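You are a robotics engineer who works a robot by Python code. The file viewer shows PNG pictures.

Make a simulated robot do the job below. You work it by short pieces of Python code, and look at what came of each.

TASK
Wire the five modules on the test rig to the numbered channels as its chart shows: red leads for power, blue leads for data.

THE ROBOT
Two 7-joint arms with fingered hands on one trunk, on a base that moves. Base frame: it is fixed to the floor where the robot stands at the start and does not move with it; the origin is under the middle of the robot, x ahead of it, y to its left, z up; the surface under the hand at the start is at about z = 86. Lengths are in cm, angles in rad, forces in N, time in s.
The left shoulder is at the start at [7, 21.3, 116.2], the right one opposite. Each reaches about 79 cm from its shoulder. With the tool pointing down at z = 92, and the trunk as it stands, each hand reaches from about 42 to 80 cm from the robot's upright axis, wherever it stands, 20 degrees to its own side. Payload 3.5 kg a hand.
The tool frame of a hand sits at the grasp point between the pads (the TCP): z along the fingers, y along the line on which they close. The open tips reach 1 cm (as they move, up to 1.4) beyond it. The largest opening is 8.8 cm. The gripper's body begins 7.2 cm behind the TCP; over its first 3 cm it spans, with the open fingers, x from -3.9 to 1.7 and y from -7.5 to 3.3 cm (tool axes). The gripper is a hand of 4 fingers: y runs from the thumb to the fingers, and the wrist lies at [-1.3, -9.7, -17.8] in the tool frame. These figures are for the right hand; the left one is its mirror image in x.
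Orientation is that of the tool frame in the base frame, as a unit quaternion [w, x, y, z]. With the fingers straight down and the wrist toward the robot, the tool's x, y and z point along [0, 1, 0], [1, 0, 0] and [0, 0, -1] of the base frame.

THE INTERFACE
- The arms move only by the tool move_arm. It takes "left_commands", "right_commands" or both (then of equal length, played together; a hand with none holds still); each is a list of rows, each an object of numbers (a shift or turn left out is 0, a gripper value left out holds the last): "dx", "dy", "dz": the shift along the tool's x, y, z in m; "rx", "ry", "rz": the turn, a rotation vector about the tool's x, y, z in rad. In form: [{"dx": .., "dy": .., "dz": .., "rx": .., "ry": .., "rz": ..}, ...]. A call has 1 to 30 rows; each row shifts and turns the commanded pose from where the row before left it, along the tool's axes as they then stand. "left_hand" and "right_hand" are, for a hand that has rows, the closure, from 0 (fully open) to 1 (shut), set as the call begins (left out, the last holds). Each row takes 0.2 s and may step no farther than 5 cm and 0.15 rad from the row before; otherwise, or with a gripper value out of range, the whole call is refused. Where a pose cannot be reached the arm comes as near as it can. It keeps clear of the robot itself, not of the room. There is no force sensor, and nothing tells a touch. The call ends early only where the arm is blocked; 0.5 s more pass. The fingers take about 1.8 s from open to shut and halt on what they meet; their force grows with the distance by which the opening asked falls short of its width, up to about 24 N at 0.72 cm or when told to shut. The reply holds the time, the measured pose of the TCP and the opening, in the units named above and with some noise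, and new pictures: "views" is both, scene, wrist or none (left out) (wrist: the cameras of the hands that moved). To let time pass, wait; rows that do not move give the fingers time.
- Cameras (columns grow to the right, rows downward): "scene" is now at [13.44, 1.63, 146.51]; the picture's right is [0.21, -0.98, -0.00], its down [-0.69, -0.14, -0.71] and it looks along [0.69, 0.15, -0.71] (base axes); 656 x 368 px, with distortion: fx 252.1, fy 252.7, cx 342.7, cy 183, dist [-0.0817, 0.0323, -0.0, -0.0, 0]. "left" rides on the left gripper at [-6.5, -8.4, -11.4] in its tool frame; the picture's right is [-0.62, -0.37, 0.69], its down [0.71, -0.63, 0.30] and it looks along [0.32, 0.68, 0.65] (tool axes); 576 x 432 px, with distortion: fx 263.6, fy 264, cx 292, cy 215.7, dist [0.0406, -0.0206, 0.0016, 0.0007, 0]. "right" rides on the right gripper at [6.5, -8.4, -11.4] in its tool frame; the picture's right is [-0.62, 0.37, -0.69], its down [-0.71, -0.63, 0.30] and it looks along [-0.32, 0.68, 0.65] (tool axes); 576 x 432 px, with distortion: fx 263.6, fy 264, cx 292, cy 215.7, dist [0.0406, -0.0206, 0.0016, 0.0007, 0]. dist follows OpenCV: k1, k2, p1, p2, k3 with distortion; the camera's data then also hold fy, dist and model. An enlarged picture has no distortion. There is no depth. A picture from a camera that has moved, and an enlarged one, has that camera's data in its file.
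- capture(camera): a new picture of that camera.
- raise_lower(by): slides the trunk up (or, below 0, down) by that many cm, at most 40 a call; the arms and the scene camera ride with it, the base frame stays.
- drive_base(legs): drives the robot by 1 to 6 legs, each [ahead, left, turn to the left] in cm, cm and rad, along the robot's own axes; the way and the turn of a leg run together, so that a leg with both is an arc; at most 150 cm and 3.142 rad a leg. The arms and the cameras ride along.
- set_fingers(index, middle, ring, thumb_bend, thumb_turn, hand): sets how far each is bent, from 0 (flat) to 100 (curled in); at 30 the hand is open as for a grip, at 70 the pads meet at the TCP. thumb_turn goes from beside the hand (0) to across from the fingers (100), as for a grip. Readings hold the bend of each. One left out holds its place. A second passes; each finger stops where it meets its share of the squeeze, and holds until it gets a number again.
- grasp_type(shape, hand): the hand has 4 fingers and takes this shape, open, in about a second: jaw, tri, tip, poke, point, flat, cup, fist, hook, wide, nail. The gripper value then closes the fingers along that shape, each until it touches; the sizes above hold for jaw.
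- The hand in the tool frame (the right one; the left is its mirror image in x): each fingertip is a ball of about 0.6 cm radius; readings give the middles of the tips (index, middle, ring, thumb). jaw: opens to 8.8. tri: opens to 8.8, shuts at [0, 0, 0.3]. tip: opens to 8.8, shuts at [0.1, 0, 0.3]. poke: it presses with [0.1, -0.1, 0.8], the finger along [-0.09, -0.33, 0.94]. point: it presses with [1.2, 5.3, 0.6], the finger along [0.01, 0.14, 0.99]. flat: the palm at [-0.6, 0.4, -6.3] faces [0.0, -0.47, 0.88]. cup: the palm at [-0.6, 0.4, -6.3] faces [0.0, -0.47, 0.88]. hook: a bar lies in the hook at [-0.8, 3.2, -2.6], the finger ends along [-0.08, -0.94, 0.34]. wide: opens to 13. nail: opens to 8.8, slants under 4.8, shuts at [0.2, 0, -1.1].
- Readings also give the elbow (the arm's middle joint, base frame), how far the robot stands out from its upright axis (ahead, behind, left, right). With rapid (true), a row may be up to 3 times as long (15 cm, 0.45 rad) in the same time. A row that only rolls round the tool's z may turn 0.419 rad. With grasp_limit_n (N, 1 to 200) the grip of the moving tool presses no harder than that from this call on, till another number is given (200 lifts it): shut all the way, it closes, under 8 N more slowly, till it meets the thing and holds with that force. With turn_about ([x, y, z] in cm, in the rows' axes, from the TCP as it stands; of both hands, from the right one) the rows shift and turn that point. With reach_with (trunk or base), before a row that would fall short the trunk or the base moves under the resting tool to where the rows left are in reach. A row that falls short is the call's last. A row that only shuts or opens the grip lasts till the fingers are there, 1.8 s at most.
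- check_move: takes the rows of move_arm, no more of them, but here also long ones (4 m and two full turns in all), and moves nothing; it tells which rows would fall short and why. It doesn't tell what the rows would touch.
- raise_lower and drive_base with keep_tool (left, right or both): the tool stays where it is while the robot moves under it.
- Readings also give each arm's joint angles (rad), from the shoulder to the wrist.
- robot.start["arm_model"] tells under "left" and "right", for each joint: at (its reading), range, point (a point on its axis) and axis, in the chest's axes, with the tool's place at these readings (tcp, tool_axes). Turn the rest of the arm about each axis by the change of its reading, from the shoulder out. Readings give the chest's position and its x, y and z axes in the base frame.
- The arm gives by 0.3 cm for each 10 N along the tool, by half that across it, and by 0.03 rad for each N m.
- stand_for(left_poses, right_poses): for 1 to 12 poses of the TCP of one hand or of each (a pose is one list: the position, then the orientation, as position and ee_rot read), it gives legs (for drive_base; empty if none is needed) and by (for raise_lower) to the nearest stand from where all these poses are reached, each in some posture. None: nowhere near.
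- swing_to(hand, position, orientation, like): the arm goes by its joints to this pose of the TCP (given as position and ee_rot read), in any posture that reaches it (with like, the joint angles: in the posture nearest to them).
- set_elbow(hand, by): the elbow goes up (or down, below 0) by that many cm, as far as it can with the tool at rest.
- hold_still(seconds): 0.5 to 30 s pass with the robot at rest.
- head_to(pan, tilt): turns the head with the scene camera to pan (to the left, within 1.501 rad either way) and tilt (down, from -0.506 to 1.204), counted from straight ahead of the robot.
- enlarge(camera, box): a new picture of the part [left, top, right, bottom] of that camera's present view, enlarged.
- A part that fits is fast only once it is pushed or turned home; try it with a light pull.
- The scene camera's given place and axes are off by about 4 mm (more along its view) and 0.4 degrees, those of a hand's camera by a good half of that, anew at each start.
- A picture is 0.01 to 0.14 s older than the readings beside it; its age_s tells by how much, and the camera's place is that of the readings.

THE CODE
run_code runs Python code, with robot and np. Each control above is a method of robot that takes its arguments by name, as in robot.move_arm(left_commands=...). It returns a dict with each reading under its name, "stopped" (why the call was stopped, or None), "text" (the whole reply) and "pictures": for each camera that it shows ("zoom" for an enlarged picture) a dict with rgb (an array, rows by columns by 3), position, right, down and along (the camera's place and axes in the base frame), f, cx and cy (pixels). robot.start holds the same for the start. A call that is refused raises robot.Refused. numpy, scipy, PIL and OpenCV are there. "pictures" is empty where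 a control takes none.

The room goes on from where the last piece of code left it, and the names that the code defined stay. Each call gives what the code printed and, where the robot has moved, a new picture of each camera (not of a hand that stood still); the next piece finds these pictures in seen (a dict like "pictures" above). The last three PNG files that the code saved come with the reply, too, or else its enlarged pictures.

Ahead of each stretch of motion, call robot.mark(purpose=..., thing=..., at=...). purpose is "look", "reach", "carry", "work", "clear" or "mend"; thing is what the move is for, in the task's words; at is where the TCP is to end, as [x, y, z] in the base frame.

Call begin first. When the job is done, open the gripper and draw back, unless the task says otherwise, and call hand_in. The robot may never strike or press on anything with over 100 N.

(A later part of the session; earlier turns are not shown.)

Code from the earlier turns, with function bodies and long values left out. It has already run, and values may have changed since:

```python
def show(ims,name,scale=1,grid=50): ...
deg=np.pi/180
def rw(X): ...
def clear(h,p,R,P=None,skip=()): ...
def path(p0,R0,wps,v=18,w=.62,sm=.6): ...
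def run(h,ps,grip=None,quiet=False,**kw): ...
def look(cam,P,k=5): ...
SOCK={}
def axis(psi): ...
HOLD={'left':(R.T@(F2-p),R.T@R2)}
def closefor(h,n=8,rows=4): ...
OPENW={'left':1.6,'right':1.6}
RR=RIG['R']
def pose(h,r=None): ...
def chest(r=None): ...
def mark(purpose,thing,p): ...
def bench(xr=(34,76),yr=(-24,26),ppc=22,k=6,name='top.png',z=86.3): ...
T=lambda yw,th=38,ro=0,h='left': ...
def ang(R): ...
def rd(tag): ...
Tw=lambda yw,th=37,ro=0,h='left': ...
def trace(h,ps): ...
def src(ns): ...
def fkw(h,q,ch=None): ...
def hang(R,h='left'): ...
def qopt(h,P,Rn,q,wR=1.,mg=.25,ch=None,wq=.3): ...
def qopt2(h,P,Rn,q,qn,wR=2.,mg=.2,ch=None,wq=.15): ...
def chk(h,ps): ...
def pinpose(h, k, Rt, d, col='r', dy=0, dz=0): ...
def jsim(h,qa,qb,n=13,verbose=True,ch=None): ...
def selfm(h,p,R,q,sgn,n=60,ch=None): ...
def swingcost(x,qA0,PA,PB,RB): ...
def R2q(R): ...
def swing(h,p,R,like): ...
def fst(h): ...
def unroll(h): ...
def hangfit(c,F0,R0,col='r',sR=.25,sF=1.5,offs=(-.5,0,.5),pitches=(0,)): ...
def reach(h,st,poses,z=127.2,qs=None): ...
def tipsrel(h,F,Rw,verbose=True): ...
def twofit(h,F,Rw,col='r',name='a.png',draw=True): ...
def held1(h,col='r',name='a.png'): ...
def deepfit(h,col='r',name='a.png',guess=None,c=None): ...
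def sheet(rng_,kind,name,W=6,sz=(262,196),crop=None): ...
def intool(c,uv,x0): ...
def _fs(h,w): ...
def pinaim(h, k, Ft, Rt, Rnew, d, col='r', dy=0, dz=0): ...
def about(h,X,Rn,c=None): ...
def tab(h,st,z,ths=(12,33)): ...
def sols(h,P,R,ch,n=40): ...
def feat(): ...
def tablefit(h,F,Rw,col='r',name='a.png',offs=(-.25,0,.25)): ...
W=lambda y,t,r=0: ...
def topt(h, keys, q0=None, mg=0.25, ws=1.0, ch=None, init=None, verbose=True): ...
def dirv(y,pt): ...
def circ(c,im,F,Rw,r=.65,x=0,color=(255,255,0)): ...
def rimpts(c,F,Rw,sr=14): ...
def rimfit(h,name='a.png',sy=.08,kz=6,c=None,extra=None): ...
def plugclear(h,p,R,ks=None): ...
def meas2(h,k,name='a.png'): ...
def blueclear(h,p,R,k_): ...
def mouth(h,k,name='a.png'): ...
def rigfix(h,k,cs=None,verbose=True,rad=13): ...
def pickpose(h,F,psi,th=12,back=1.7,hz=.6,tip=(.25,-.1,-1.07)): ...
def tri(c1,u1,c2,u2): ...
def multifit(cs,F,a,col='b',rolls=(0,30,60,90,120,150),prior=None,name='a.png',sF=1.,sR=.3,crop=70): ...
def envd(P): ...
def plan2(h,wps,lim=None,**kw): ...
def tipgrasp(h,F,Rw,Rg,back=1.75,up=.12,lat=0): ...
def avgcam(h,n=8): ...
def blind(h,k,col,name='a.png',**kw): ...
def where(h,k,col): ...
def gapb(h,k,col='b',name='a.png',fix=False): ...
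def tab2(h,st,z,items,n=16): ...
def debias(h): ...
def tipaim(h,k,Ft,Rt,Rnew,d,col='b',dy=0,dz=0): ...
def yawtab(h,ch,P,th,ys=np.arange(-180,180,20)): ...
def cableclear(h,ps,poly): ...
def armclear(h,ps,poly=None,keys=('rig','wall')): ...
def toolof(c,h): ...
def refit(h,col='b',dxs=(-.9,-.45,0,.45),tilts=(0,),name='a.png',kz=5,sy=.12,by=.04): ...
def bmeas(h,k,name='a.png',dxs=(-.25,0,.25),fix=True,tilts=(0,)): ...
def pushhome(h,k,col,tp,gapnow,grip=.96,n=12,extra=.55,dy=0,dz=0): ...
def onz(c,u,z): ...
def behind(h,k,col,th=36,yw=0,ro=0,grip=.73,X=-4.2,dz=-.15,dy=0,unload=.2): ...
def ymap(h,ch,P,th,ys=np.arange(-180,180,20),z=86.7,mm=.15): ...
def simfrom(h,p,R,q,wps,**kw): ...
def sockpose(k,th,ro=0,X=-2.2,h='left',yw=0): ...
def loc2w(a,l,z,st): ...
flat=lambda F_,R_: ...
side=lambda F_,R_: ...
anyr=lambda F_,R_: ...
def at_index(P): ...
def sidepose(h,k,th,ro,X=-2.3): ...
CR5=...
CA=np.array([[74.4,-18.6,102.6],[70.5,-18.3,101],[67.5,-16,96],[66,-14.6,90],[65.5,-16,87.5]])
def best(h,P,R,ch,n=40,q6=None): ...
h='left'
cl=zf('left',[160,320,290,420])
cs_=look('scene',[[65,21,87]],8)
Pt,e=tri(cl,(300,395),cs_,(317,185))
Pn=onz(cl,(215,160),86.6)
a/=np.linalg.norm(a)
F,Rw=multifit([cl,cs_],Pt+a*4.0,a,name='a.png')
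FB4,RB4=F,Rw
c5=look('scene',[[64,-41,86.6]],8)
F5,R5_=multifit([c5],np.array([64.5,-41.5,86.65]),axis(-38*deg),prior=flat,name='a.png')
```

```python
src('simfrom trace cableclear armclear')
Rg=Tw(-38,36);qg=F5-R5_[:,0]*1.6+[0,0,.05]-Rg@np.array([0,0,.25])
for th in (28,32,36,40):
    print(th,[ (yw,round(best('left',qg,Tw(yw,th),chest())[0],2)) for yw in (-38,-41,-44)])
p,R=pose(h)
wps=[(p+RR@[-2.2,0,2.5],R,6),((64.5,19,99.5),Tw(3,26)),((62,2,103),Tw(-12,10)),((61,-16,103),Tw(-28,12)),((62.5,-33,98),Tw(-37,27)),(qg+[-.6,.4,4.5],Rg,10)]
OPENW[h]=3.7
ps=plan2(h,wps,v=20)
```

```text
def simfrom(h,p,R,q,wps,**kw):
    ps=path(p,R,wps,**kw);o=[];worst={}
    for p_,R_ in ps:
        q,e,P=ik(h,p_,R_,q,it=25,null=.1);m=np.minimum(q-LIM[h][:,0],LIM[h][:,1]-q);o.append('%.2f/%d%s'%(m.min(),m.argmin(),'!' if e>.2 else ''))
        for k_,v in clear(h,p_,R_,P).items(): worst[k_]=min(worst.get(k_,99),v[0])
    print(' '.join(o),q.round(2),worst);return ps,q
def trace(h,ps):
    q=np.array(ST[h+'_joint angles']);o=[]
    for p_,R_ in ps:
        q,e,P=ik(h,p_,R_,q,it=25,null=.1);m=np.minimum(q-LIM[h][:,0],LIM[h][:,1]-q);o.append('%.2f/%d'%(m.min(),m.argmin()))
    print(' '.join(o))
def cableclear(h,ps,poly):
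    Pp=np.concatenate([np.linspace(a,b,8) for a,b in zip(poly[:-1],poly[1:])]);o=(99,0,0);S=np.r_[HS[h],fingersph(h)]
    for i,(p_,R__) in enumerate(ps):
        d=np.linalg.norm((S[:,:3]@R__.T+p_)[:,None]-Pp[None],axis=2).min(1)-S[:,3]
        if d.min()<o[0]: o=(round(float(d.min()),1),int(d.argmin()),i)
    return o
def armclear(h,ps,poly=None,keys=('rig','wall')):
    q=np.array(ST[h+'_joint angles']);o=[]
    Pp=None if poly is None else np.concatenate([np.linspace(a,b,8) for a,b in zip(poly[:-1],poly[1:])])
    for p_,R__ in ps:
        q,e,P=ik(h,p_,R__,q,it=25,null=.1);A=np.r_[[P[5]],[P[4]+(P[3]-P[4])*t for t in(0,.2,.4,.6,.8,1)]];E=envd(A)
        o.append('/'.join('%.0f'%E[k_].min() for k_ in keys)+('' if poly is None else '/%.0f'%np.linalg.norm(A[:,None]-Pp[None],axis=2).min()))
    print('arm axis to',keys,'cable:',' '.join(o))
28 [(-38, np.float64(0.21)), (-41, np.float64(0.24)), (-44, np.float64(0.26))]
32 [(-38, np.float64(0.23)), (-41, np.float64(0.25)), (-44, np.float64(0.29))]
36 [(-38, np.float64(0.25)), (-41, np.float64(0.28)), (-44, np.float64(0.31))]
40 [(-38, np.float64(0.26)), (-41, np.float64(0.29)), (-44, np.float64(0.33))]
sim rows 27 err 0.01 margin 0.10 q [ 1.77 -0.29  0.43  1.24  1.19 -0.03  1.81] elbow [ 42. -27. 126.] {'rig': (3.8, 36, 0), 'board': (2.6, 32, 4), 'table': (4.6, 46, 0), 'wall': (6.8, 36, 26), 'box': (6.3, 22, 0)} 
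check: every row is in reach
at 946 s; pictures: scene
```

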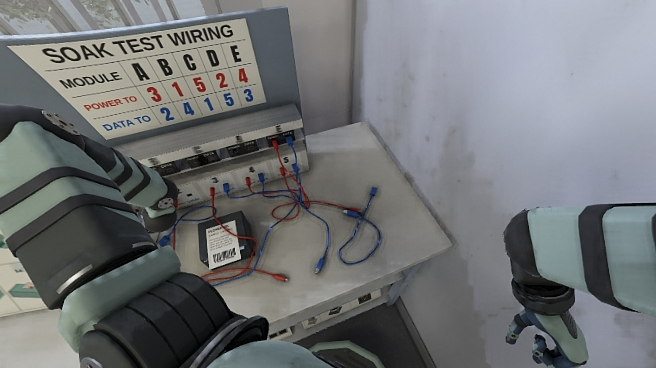

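```python
trace(h,ps);print(cableclear(h,ps,CR5),cableclear(h,ps,CA))
if plan2.ok and cableclear(h,ps,CR5)[0]>1:
    mark('clear','blue plug in channel 1 DATA',wps[0][0])
    ps=[(p,R)]*3+ps
    run(h,ps[:8],grip=.72,grasp_limit_n=10,quiet=True)
    mark('reach','blue lead for channel 2 / module A',qg)
    run(h,ps[8:]+[ps[-1]]);fst(h)
    F5,R5_=tablefit(h,F5,R5_,'b')
```

```text
0.48/0 0.51/0 0.52/0 0.52/3 0.43/3 0.34/3 0.26/3 0.21/3 0.18/3 0.17/3 0.18/3 0.19/3 0.21/3 0.24/3 0.30/3 0.31/1 0.29/1 0.26/1 0.23/1 0.20/1 0.18/1 0.16/1 0.15/1 0.13/1 0.11/1 0.10/1 0.11/1
(5.4, 40, 16) (7.0, 40, 16)
t 954.6 left [ 62.76 -40.35  91.18] err [-0.1   0.04 -0.26] [-0.   0.6  0.3] open 2.38 q [ 1.78 -0.28  0.44  1.26  1.2  -0.02  1.82] chest z 122.99
 open 2.38 tips [[-0.03, 1.91, 0.25], [0.04, -1.91, 0.29]] dist 3.82 bend [58.0, 93.0, 95.0, 60.0, 100.0] t 954.6
 fit 92 [ 64.9  -41.76  86.61] yaw -43.9 pitch -0.2 roll -1.3
 tips vs plug [[-2.4, 1.71, 4.38], [-2.43, -2.11, 4.3]] mid [-2.41 -0.2   4.34]
at 955 s; pictures: scene, left, a.png
```

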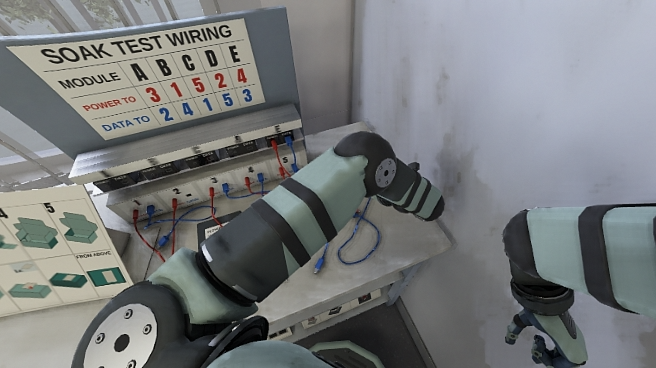

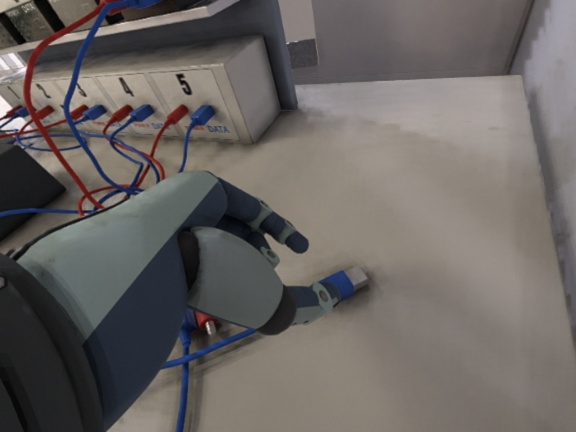

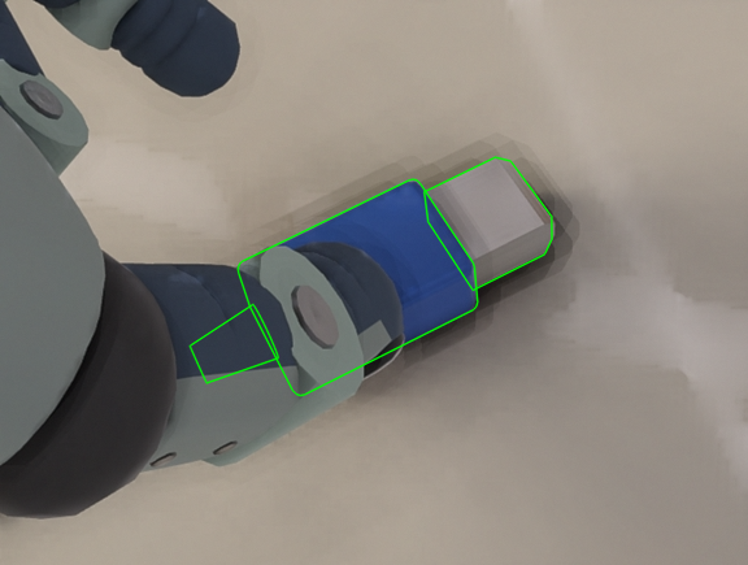

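```python
Rg=Tw(-39,35);qg=tipgrasp(h,F5,R5_,Rg,back=1.55,up=.08)
ps=plan2(h,[(qg+[0,0,1.5],Rg,6),(qg,Rg,3)],lim=dict(table=-.3));trace(h,ps)
if plan2.ok:
    run(h,ps+[ps[-1]]);F5,R5_=tablefit(h,F5,R5_,'b')
```

```text
sim rows 8 err 0.00 margin 0.13 q [ 1.61 -0.25  0.46  1.06  1.2   0.07  1.69] elbow [ 43. -27. 121.] {'rig': (18.6, 41, 4), 'board': (43.8, 54, 6), 'table': (0.6, 46, 7), 'wall': (6.4, 36, 3), 'box': (28.3, 54, 7)} 
check: every row is in reach 
0.13/1 0.13/1 0.14/1 0.14/1 0.14/1 0.14/1 0.15/1 0.15/1
t 956.5 left [ 63.52 -40.8   87.06] err [-0.04 -0.09  0.14] [ 0.1 -0.1  0.1] open 2.4 q [ 1.62 -0.27  0.42  1.09  1.18  0.03  1.73] chest z 123.24
 fit 136 [ 64.91 -41.76  86.61] yaw -44.1 pitch -0.6 roll -1.3
 tips vs plug [[-1.49, 1.8, 0.25], [-1.5, -1.87, 0.17]] mid [-1.5  -0.03  0.21]
at 957 s; pictures: scene, left, a.png
```

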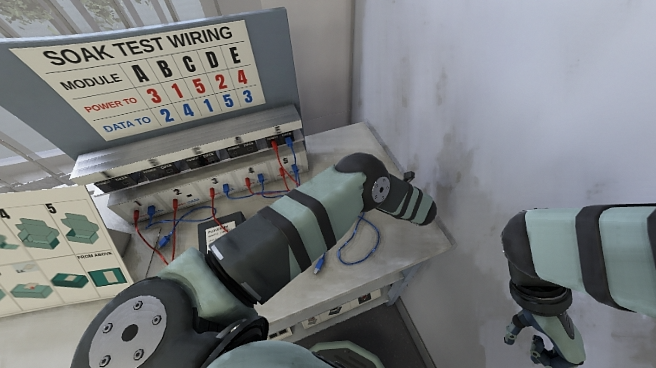

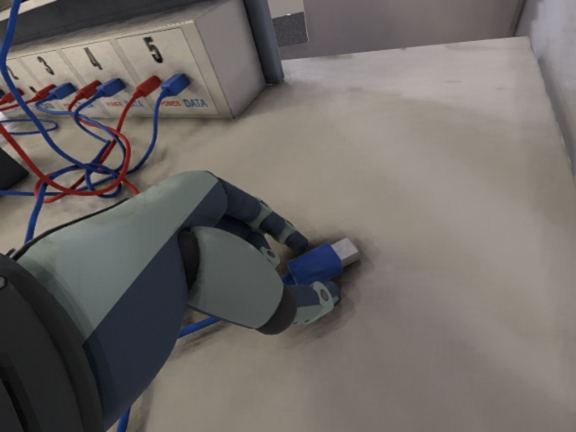

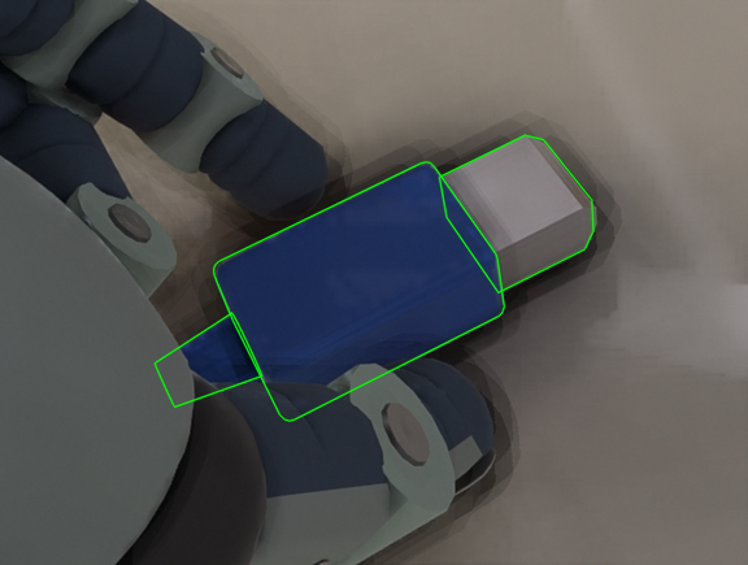

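```python
k='2D'
mark('reach','blue lead for channel 2 / module A',qg)
p,R=pose(h);q=p+[0,0,-.1]
run(h,[(q,R)]*2,quiet=True);closefor(h,8,5);fst(h)
p,R=pose(h);HOLD[h]=(R.T@(F5-p),R.T@R5_);refit(h,'b',dxs=(-.2,0,.2))
f,Q=HOLD[h];Ri=T(0,37);qi=rw(SOCK[k]+[-3.3,0,.15])-Ri@f
p,R=pose(h)
wps=[(p+[-.3,.5,3],R,6),((61.5,-30,93),Tw(-34,24)),((60.5,-16,96),Tw(-26,12)),((61.5,-3,97.3),Tw(-14,13)),((63.8,7,96.8),Tw(-4,22)),((67,13,94.3),Tw(4,33)),(qi,Ri,6)]
OPENW[h]=2.3
ps=plan2(h,wps,v=14);trace(h,ps);print(cableclear(h,ps,CR5),cableclear(h,ps,CA),[plugclear(h,*t) for t in ps[-6:]])
```

```text
t 958.8 open 1.06 [-0.18  1.01  0.32 -0.09 -1.38  0.26]
 open 1.06 tips [[-0.18, 1.01, 0.32], [-0.09, -1.38, 0.26]] dist 2.39 bend [65.0, 96.0, 98.0, 64.0, 100.0] t 958.8
 refit [144, 143, 112] [-1.09 -0.17  1.3 ] tilt 36.4 yaw 1.4 yaw -43.8 pitch -1.3 roll -1.1 [[-1.29, 1.2, 0.27], [-1.45, -1.18, 0.22]]
sim rows 29 err 0.00 margin 0.13 q [ 2.1   0.68 -0.33  1.96  0.81  0.42  2.07] elbow [ 56.  -1. 132.] {'rig': (4.3, 36, 27), 'board': (11.8, 32, 24), 'table': (0.8, 46, 0), 'wall': (6.3, 36, 0), 'box': (2.3, 31, 27)} 
check: every row is in reach 
0.13/1 0.14/1 0.16/1 0.18/1 0.22/4 0.22/4 0.23/4 0.25/4 0.28/4 0.31/4 0.34/4 0.36/4 0.39/4 0.38/3 0.33/3 0.29/3 0.26/3 0.24/3 0.23/3 0.23/3 0.24/3 0.27/3 0.32/3 0.38/3 0.43/3 0.48/3 0.52/3 0.55/3 0.55/3
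(2.5, 40, 10) (5.3, 40, 11) [{}, {}, {}, {'2P': (2.2, 40)}, {'2P': (1.7, 40)}, {'2P': (1.6, 40)}]
at 959 s; pictures: scene, left, a.png
```

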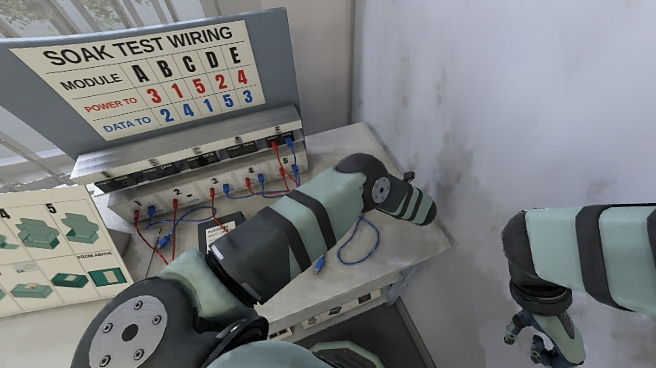

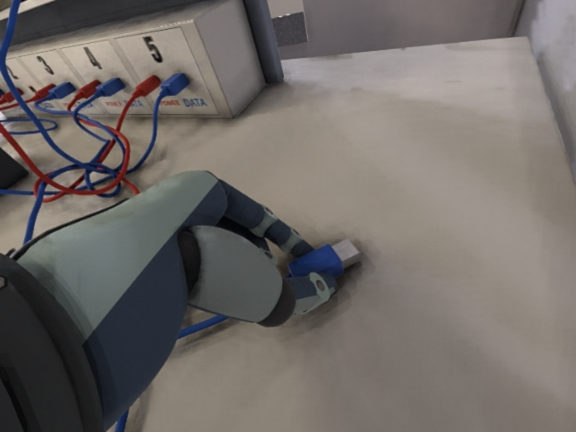

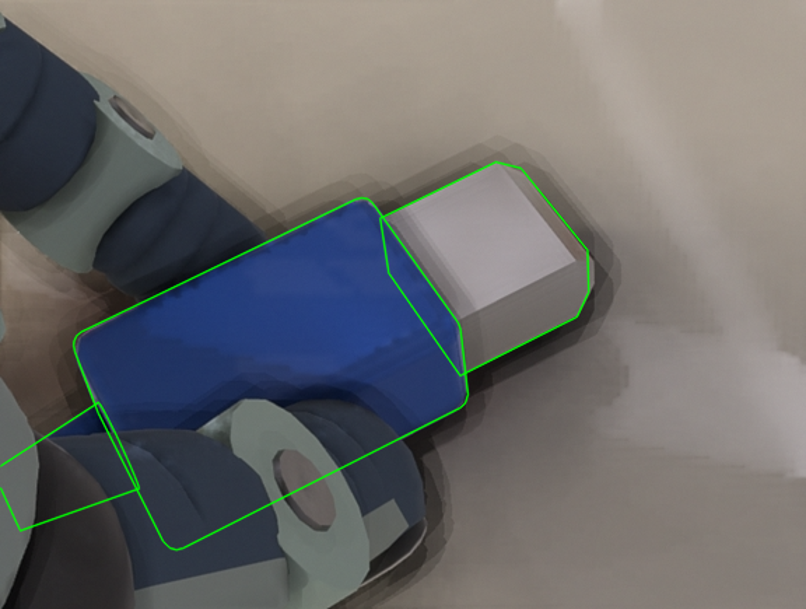

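```python
mark('carry','blue lead: plug to channel 2 DATA',qi)
ps=plan2(h,wps[:4],v=13)
if plan2.ok:
    run(h,ps);fst(h);refit(h,'b',dxs=(-.2,0,.2),tilts=(-12,0,12))
    cs=bench((36,80),(-50,10),ppc=16,name='top.png')
```

```text
sim rows 21 err 0.00 margin 0.13 q [ 2.37  0.37  0.02  2.27  0.96 -0.01  1.84] elbow [ 51.  -8. 141.] {'rig': (12.2, 36, 19), 'board': (25.3, 41, 20), 'table': (0.8, 46, 0), 'wall': (6.3, 36, 0), 'box': (4.1, 40, 18)} 
check: every row is in reach 
t 964.0 left [61.46 -2.85 96.87] err [-0.04  0.15 -0.43] [-0.1  0.2 -0.1] open 1.07 q [2.35 0.58 0.19 2.27 1.21 0.04 1.82] chest z 123.1
 open 1.07 tips [[0.08, 1.09, 0.4], [-0.09, -1.38, 0.26]] dist 2.48 bend [64.0, 98.0, 100.0, 63.0, 100.0] t 964.0
 refit [135, 134, 134, 134] [-1.23 -0.17  1.11] tilt 26.8 yaw 1.2 yaw -18.7 pitch -14.0 roll -2.0 [[-1.46, 1.29, 0.09], [-1.43, -1.19, 0.19]]
at 965 s; pictures: scene, left, a.png, top.png
```

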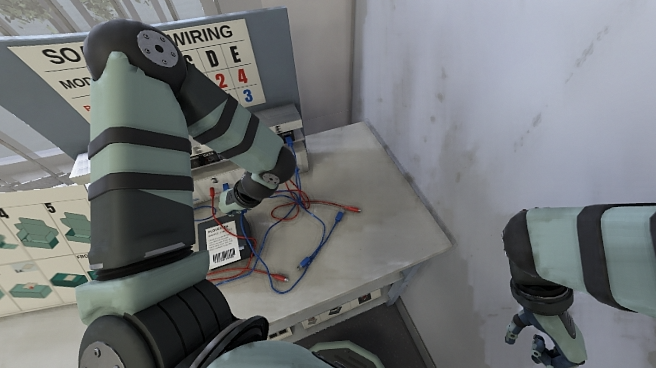

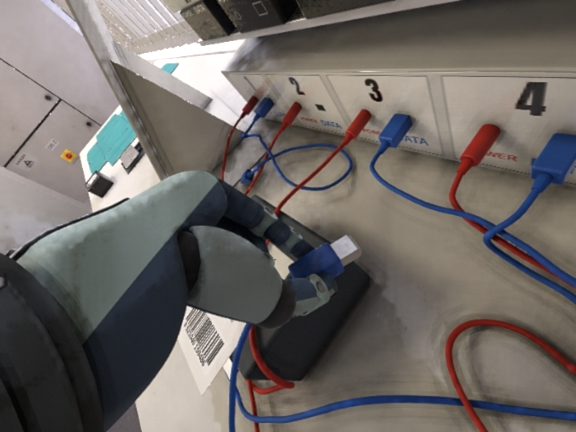

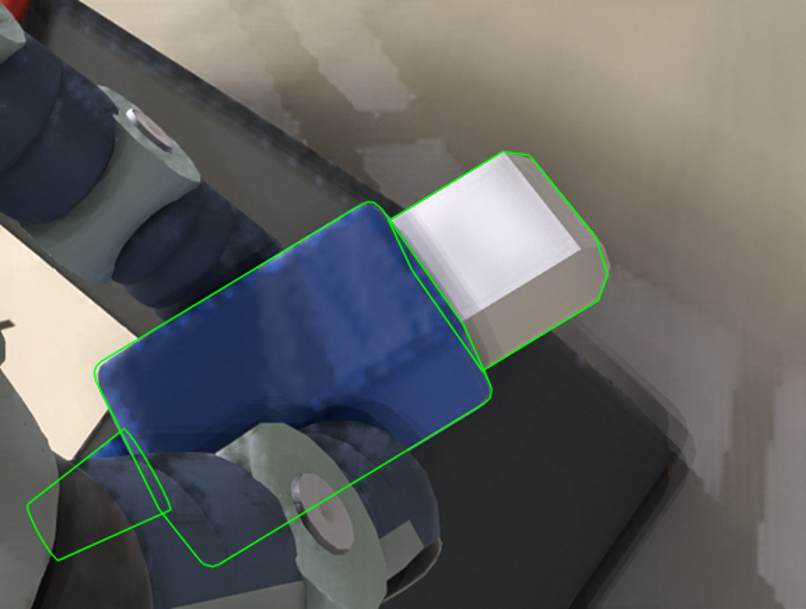

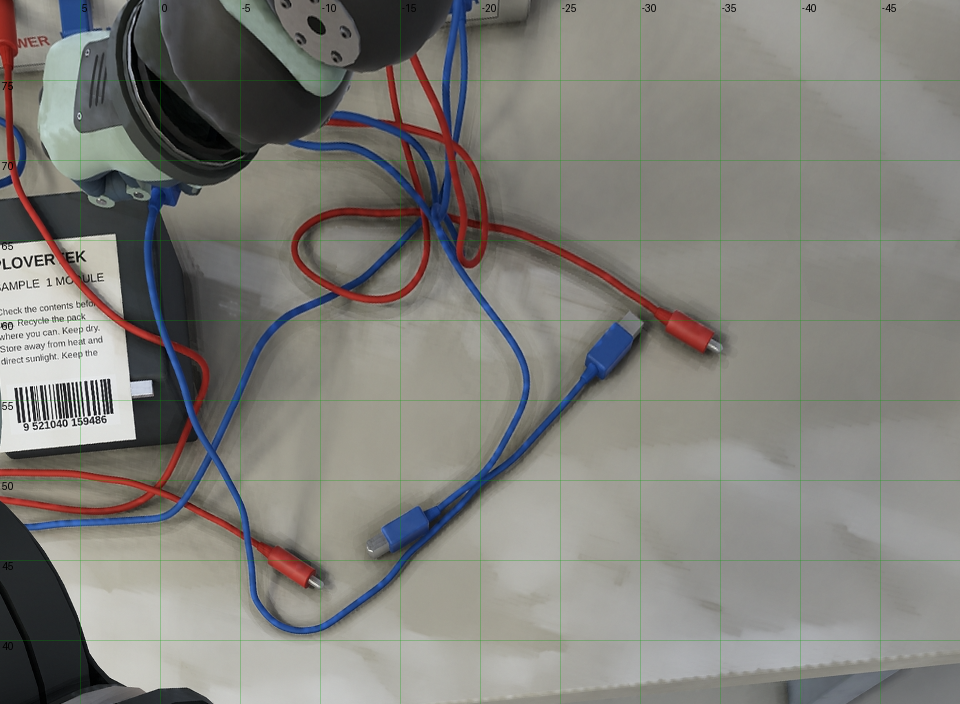

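```python
c1=look('scene',[[48,-17,86.5]],8);c2=look('scene',[[46,-5,86.5]],8);show([c1,c2],'a.png',scale=1.2)
```

```text
at 965 s; pictures: a.png
```

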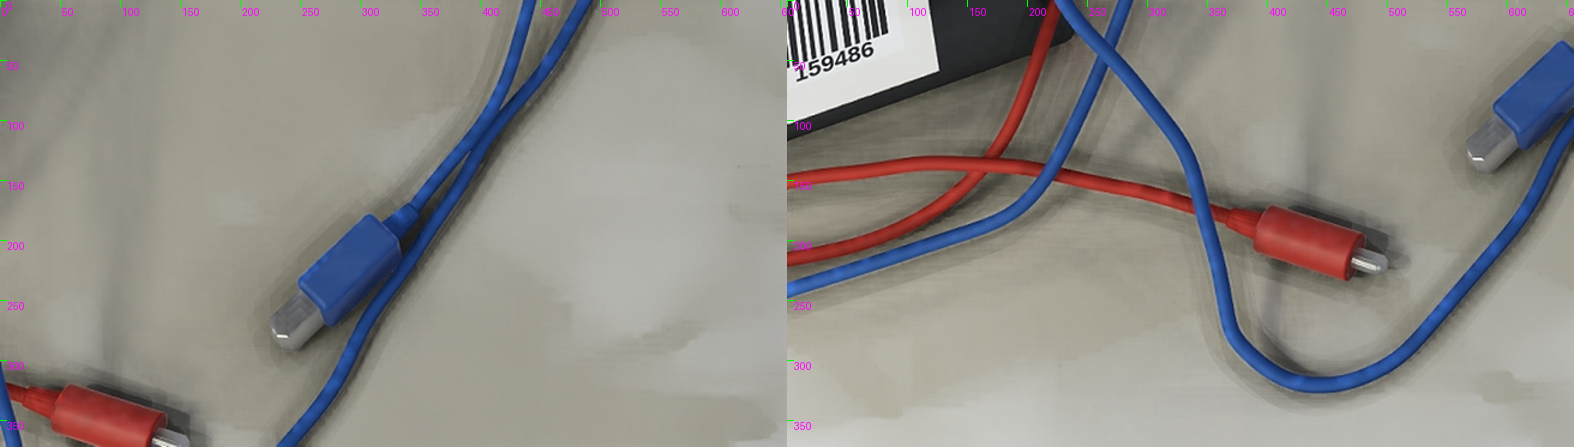

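```python
f,Q=HOLD[h];Ri=T(0,36);qi=rw(SOCK[k]+[-3.2,0,0.])-Ri@f
ps=plan2(h,[((63.8,7,96.8),Tw(-4,22)),((67,13,94.3),Tw(4,32)),(qi,Ri,6)],v=11)
if plan2.ok:
    run(h,ps+[ps[-1]]);fst(h);Ft,Rt=bmeas(h,k,tilts=(-10,0,10,20))
    cs=bench((36,80),(-40,20),ppc=16,name='top.png')
```

```text
sim rows 15 err 0.00 margin 0.23 q [ 2.11  0.69 -0.32  1.95  0.82  0.41  2.04] elbow [ 56.  -1. 132.] {'rig': (3.9, 36, 14), 'board': (11.8, 32, 9), 'table': (4.9, 46, 14), 'wall': (37.2, 49, 0), 'box': (2.2, 31, 13)} 
check: every row is in reach 
t 968.3 left [69.96 14.28 91.36] err [-0.08 -0.05  0.1 ] [ 0.5 -0.2 -0.2] open 1.07 q [ 2.22  0.94 -0.16  1.94  1.07  0.52  1.91] chest z 123.29
 open 1.07 tips [[0.08, 1.09, 0.4], [-0.09, -1.38, 0.26]] dist 2.48 bend [64.0, 98.0, 100.0, 63.0, 100.0] t 968.3
 rigfix n 10 shift(rig) [-0.022  0.173  0.022] rot [ 0.031 -0.048  0.027] resid [0.   0.   0.03 0.01 0.   0.   0.01 0.   0.01 0.  ]
 refit [112, 111, 110, 110] [-0.9  -0.13  1.55] tilt 44.5 yaw 1.4 yaw 0.9 pitch -8.3 roll -2.2 [[-1.47, 1.25, 0.18], [-1.51, -1.23, 0.31]]
 front [-3.2   0.15 -0.42] tip [-1.92  0.17 -0.61] yaw 0.9 pitch -8.3 roll -2.2 hand yaw -0 th 36 roll -0
at 969 s; pictures: scene, left, a.png, top.png
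```

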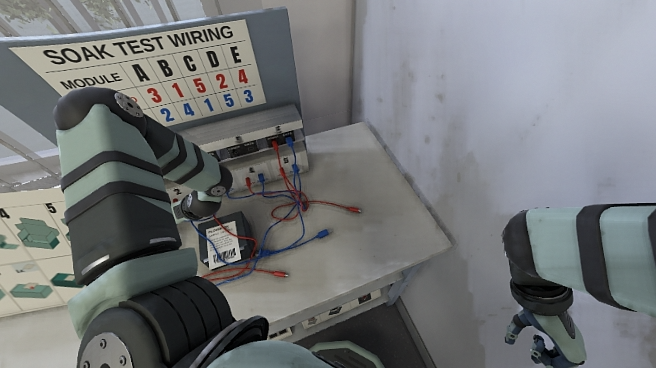

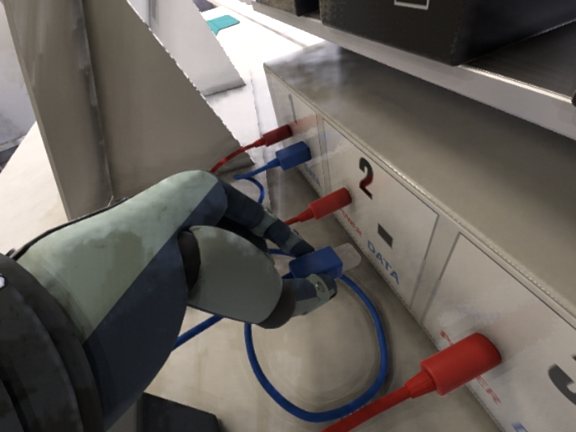

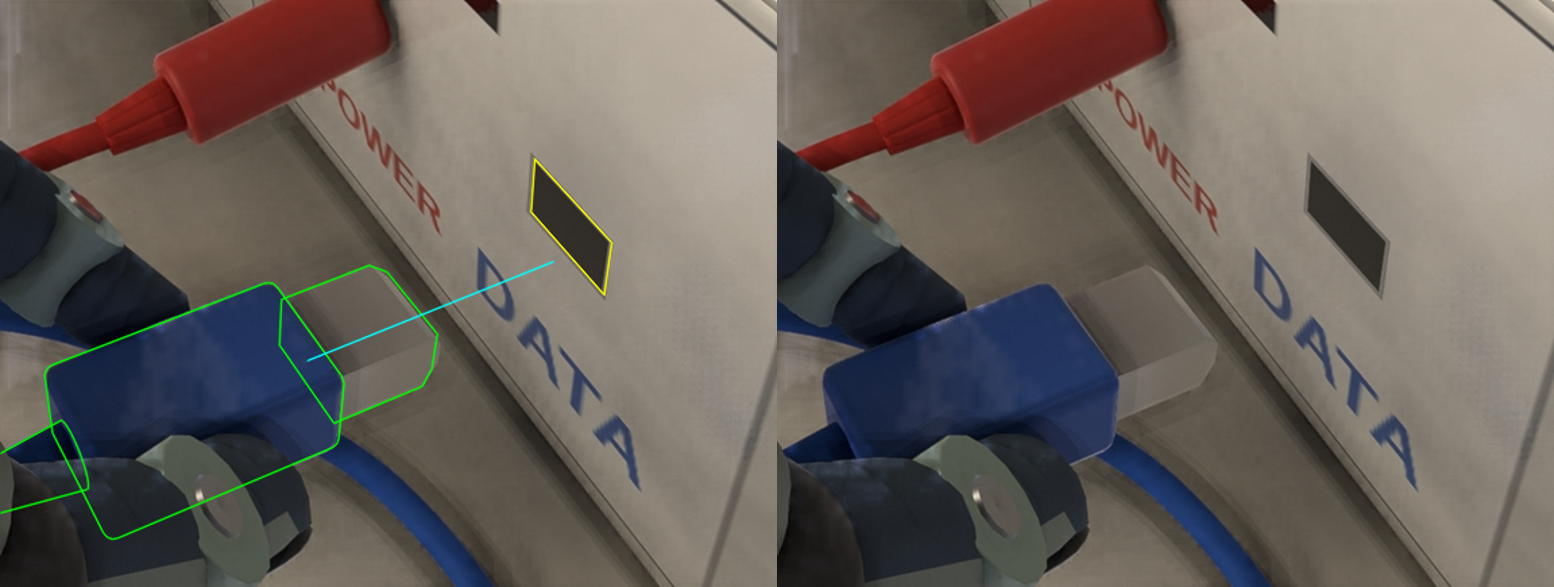

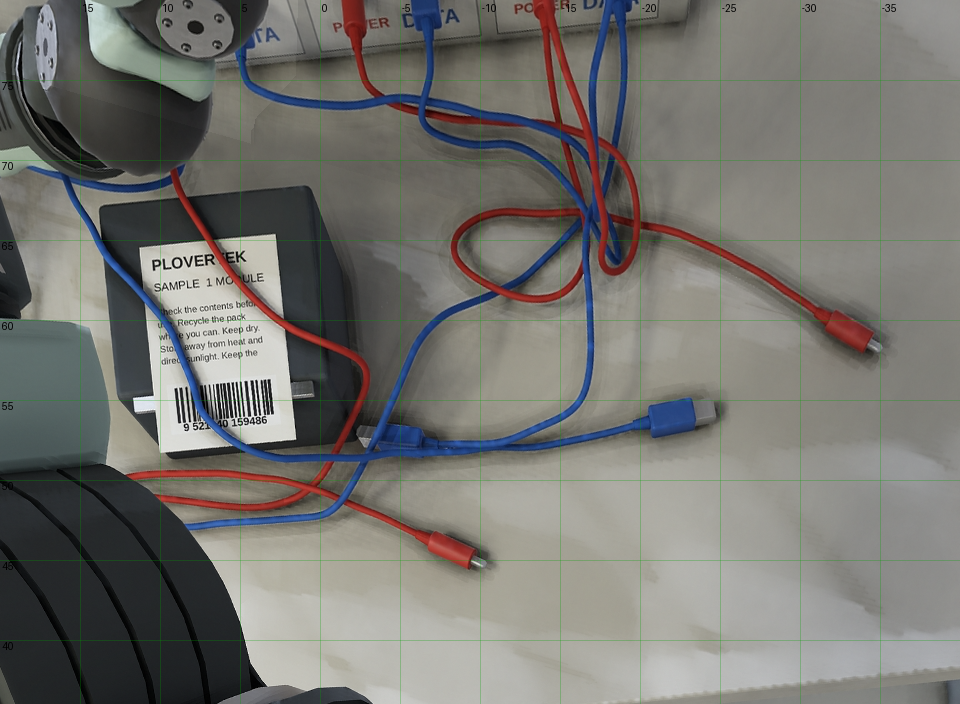

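```python
Rn=T(-1,44,1.5);print(ang(Rn@HOLD[h][1]));q=tipaim(h,k,Ft,Rt,Rn,.3)
print(q,clear(h,q,Rn,None,('wall',)),plugclear(h,q,Rn))
mark('work','blue plug into channel 2 DATA',q)
p,R=pose(h);run(h,path(p,R,[(q,Rn)],v=2.5,sm=.3)+[(q,Rn)])
Ft,Rt=bmeas(h,k)
```

```text
yaw 0.4 pitch -0.4 roll -0.4
[71.49  14.288 91.565] {'rig': (3.4, 43), 'board': (13.2, 32), 'table': (4.8, 46), 'box': (1.7, 19)} {'2P': (1.1, 40)}
t 971.0 left [71.68 14.18 91.49] err [ 0.19 -0.11 -0.07] [-0.3 -0.1 -0. ] open 1.07 q [ 2.06  0.9  -0.08  1.9   1.13  0.62  2.09] chest z 123.29
 rigfix n 8 shift(rig) [0.102 0.184 0.081] rot [-0.054 -0.067  0.012] resid [0.   0.01 0.02 0.01 0.02 0.   0.   0.01]
 refit [106, 105, 105] [-0.75 -0.11  1.67] tilt 50.8 yaw 1.4 yaw 0.6 pitch -6.6 roll 0.8 [[-1.48, 1.23, 0.18], [-1.58, -1.26, 0.22]]
 front [-1.57 -0.01 -0.25] tip [-0.28  0.01 -0.4 ] yaw 0.7 pitch -6.6 roll 0.8 hand yaw -1 th 44 roll 2
at 971 s; pictures: scene, left, a.png
```

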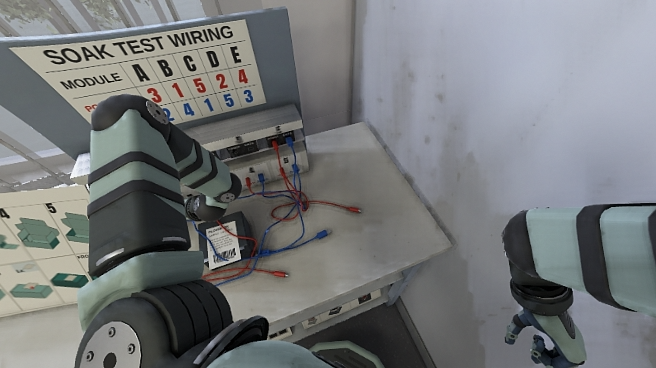

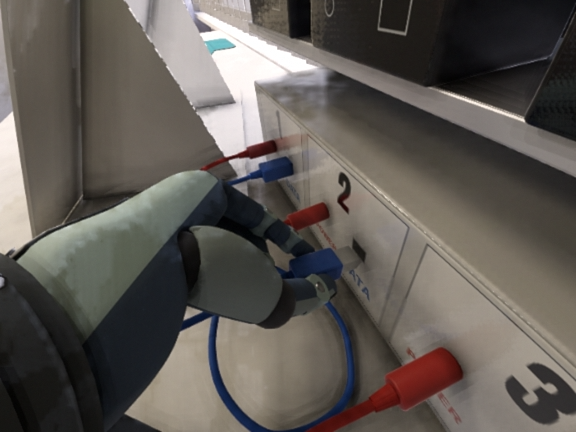

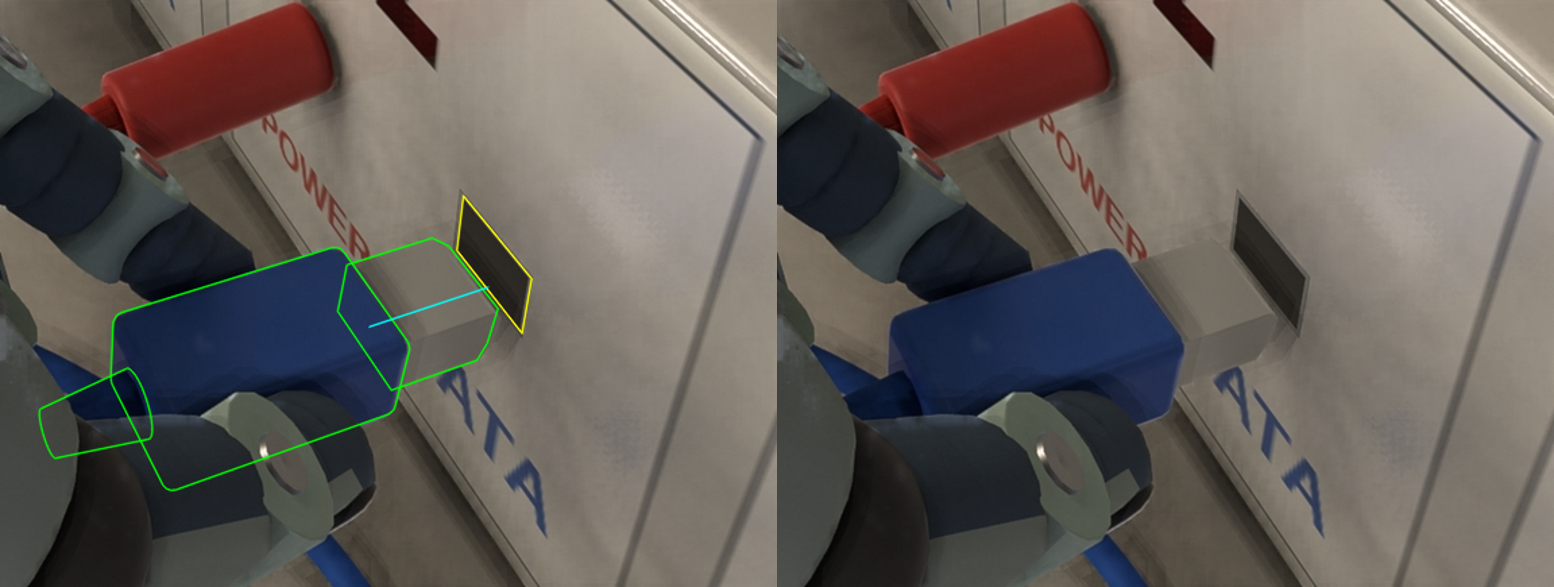

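```python
p,R=pose(h);a=p+RR@[0,0,.37];b=a+RR@[.62,0,-.04]
run(h,path(p,R,[(a,R),(b,R)],v=1.2,sm=.2)+[(b,R)]);Ft,Rt=bmeas(h,k)
```

```text
t 973.1 left [72.12 14.29 91.86] err [-0.18  0.05  0.04] [-0.1 -0.  -0.1] open 1.07 q [ 2.08  0.9  -0.09  1.88  1.12  0.61  2.06] chest z 123.29
 rigfix n 7 shift(rig) [-0.069  0.189  0.029] rot [-0.029  0.024 -0.035] resid [0.   0.01 0.01 0.01 0.   0.   0.01]
 refit [111, 111, 109] [-0.65 -0.14  1.58] tilt 51.3 yaw -0.9 yaw -1.6 pitch -7.1 roll 1.4 [[-1.31, 1.16, 0.41], [-1.4, -1.29, 0.25]]
 front [-1.2  -0.03  0.08] tip [ 0.09 -0.06 -0.08] yaw -1.6 pitch -7.1 roll 1.4 hand yaw -1 th 44 roll 2
at 974 s; pictures: scene, left, a.png
```

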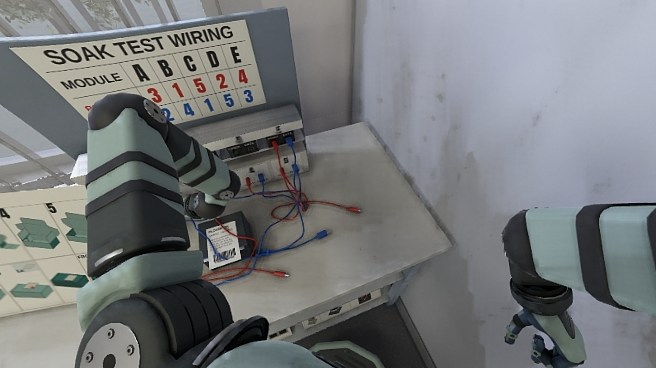

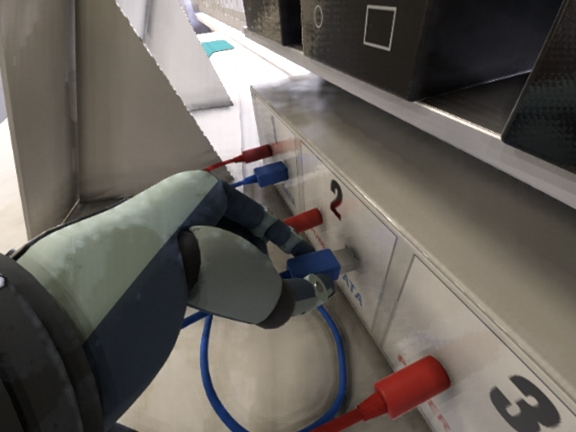

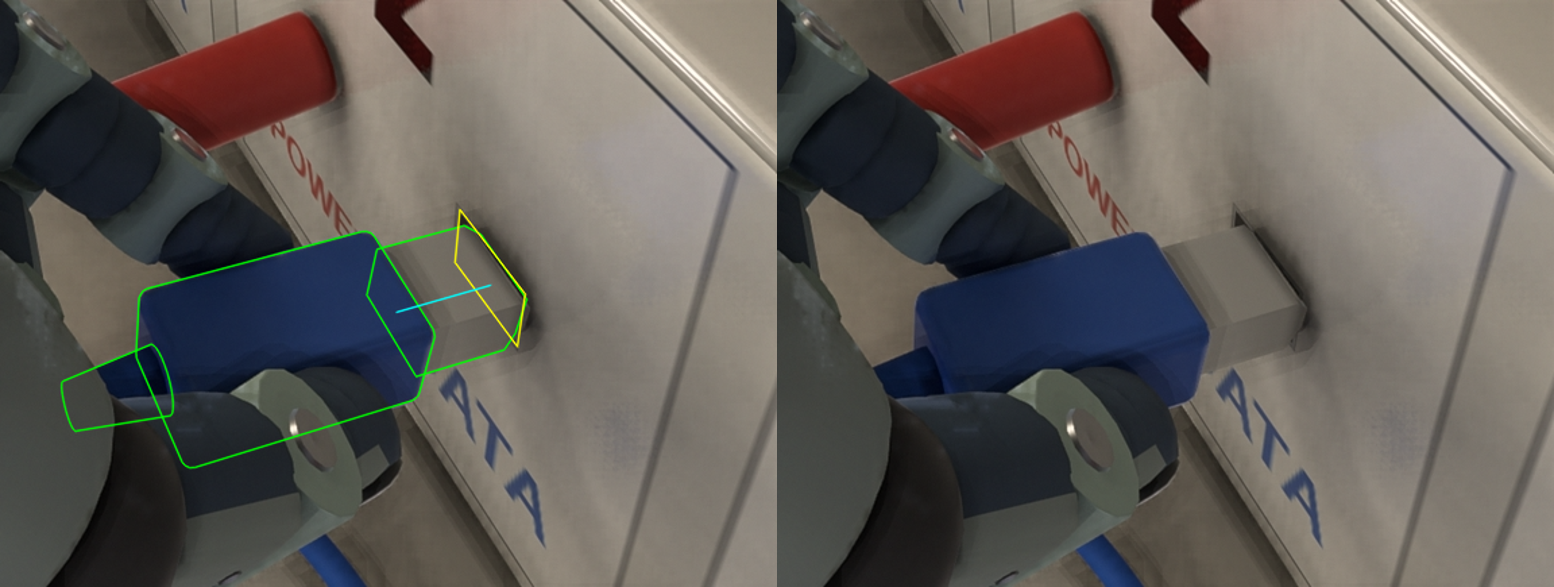

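```python
p,R=pose(h);a=p+RR@[0,.1,.08];b=a+RR@[.15,0,0];c_=b+RR@[.12,-.04,-.32]
run(h,path(p,R,[(a,R),(b,R),(c_,R)],v=.7,sm=.1)+[(c_,R)]);fst(h);Ft,Rt=bmeas(h,k)
```

```text
t 975.1 left [72.15 14.32 91.61] err [-0.23 -0.06 -0.01] [ 0.  -0.   0.1] open 1.05 q [ 2.07  0.9  -0.09  1.87  1.11  0.61  2.05] chest z 123.31
 open 1.05 tips [[-0.01, 1.01, 0.42], [0.08, -1.37, 0.28]] dist 2.39 bend [65.0, 100.0, 100.0, 63.0, 100.0] t 975.1
 rigfix n 7 shift(rig) [-0.024  0.036  0.011] rot [-0.056 -0.05  -0.12 ] resid [0.   0.01 0.01 0.01 0.   0.   0.01]
 refit [103, 103, 103] [-0.6  -0.19  1.41] tilt 48.5 yaw -3.0 yaw -3.7 pitch -4.6 roll 0.2 [[-1.19, 1.13, 0.24], [-1.23, -1.25, 0.21]]
 front [-1.19  0.01  0.01] tip [ 0.11 -0.07 -0.09] yaw -3.8 pitch -4.6 roll 0.2 hand yaw -1 th 44 roll 2
at 976 s; pictures: scene, a.png
```

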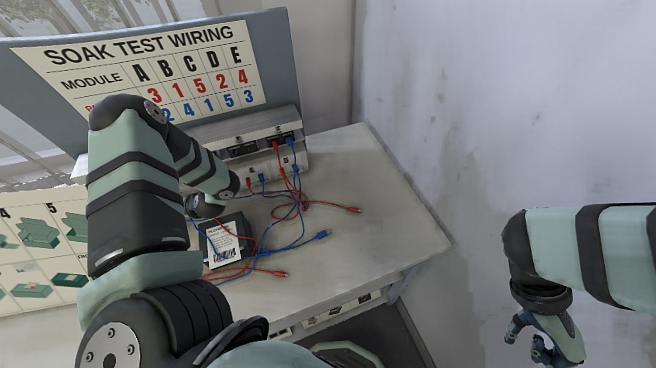

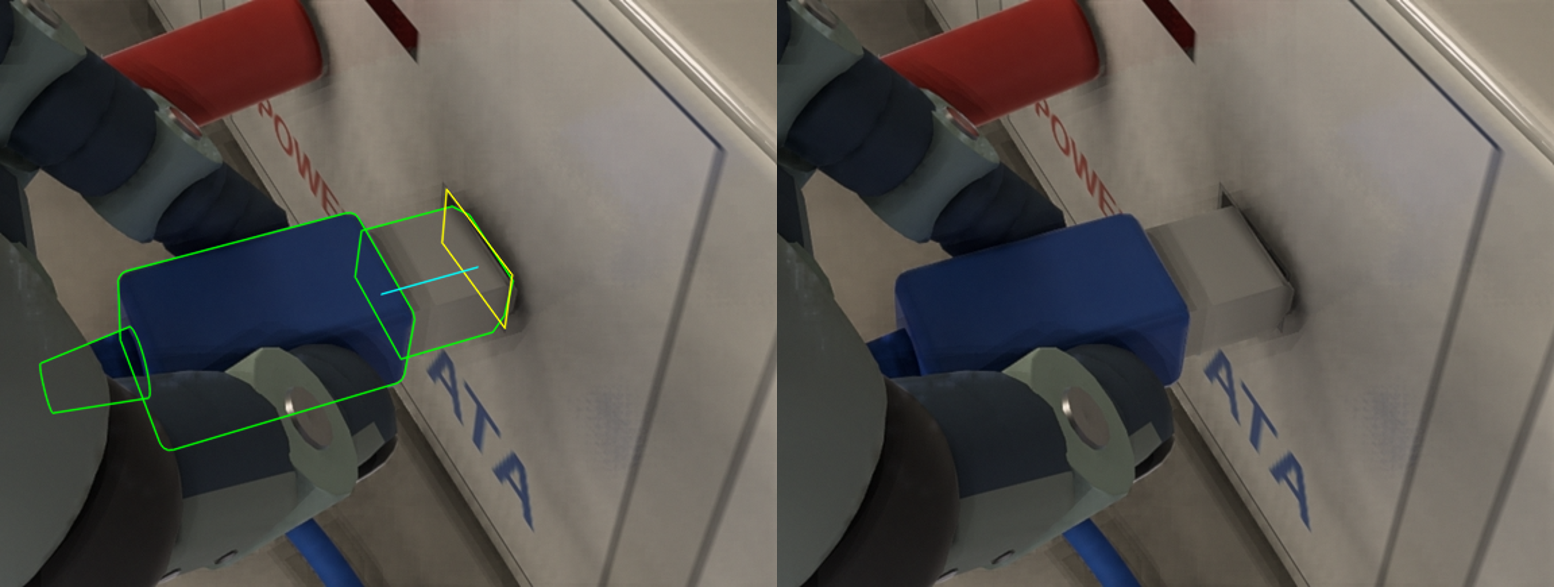

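```python
p,R=pose(h);Rn=T(1,46,1.5);a=p+RR@[-.45,0,0];q=about(h,[-.62,.08,.08],Rn,c=Ft+Rt[:,0]*1.3)
print(clear(h,q,Rn,None,('wall',)),plugclear(h,q,Rn))
run(h,path(p,R,[(a,R),(q,Rn)],v=1.2,sm=.1)+[(q,Rn)]);fst(h);Ft,Rt=bmeas(h,k)
```

```text
{'rig': (3.3, 43), 'board': (13.5, 32), 'table': (4.8, 46), 'box': (1.3, 19)} {'2P': (1.1, 40)}
t 977.5 left [71.93 14.39 91.53] err [ 0.42  0.14 -0.06] [ 0.3 -0.1 -0. ] open 1.14 q [ 2.04  0.9  -0.05  1.88  1.17  0.62  2.14] chest z 123.07
 open 1.14 tips [[-0.06, 0.97, 0.32], [-0.29, -1.39, 0.24]] dist 2.37 bend [65.0, 98.0, 100.0, 63.0, 100.0] t 977.5
 rigfix n 7 shift(rig) [0.051 0.167 0.046] rot [ 0.036 -0.127 -0.018] resid [0.   0.   0.   0.01 0.   0.   0.01]
 refit [105, 104, 104] [-0.72 -0.13  1.47] tilt 48.5 yaw 1.4 yaw 2.2 pitch -2.5 roll -2.9 [[-1.28, 1.11, 0.35], [-1.24, -1.27, 0.4]]
 front [-1.42  0.03  0.06] tip [-0.12  0.08  0.  ] yaw 2.2 pitch -2.4 roll -2.9 hand yaw 1 th 46 roll 1
at 977 s; pictures: scene, left, a.png
```

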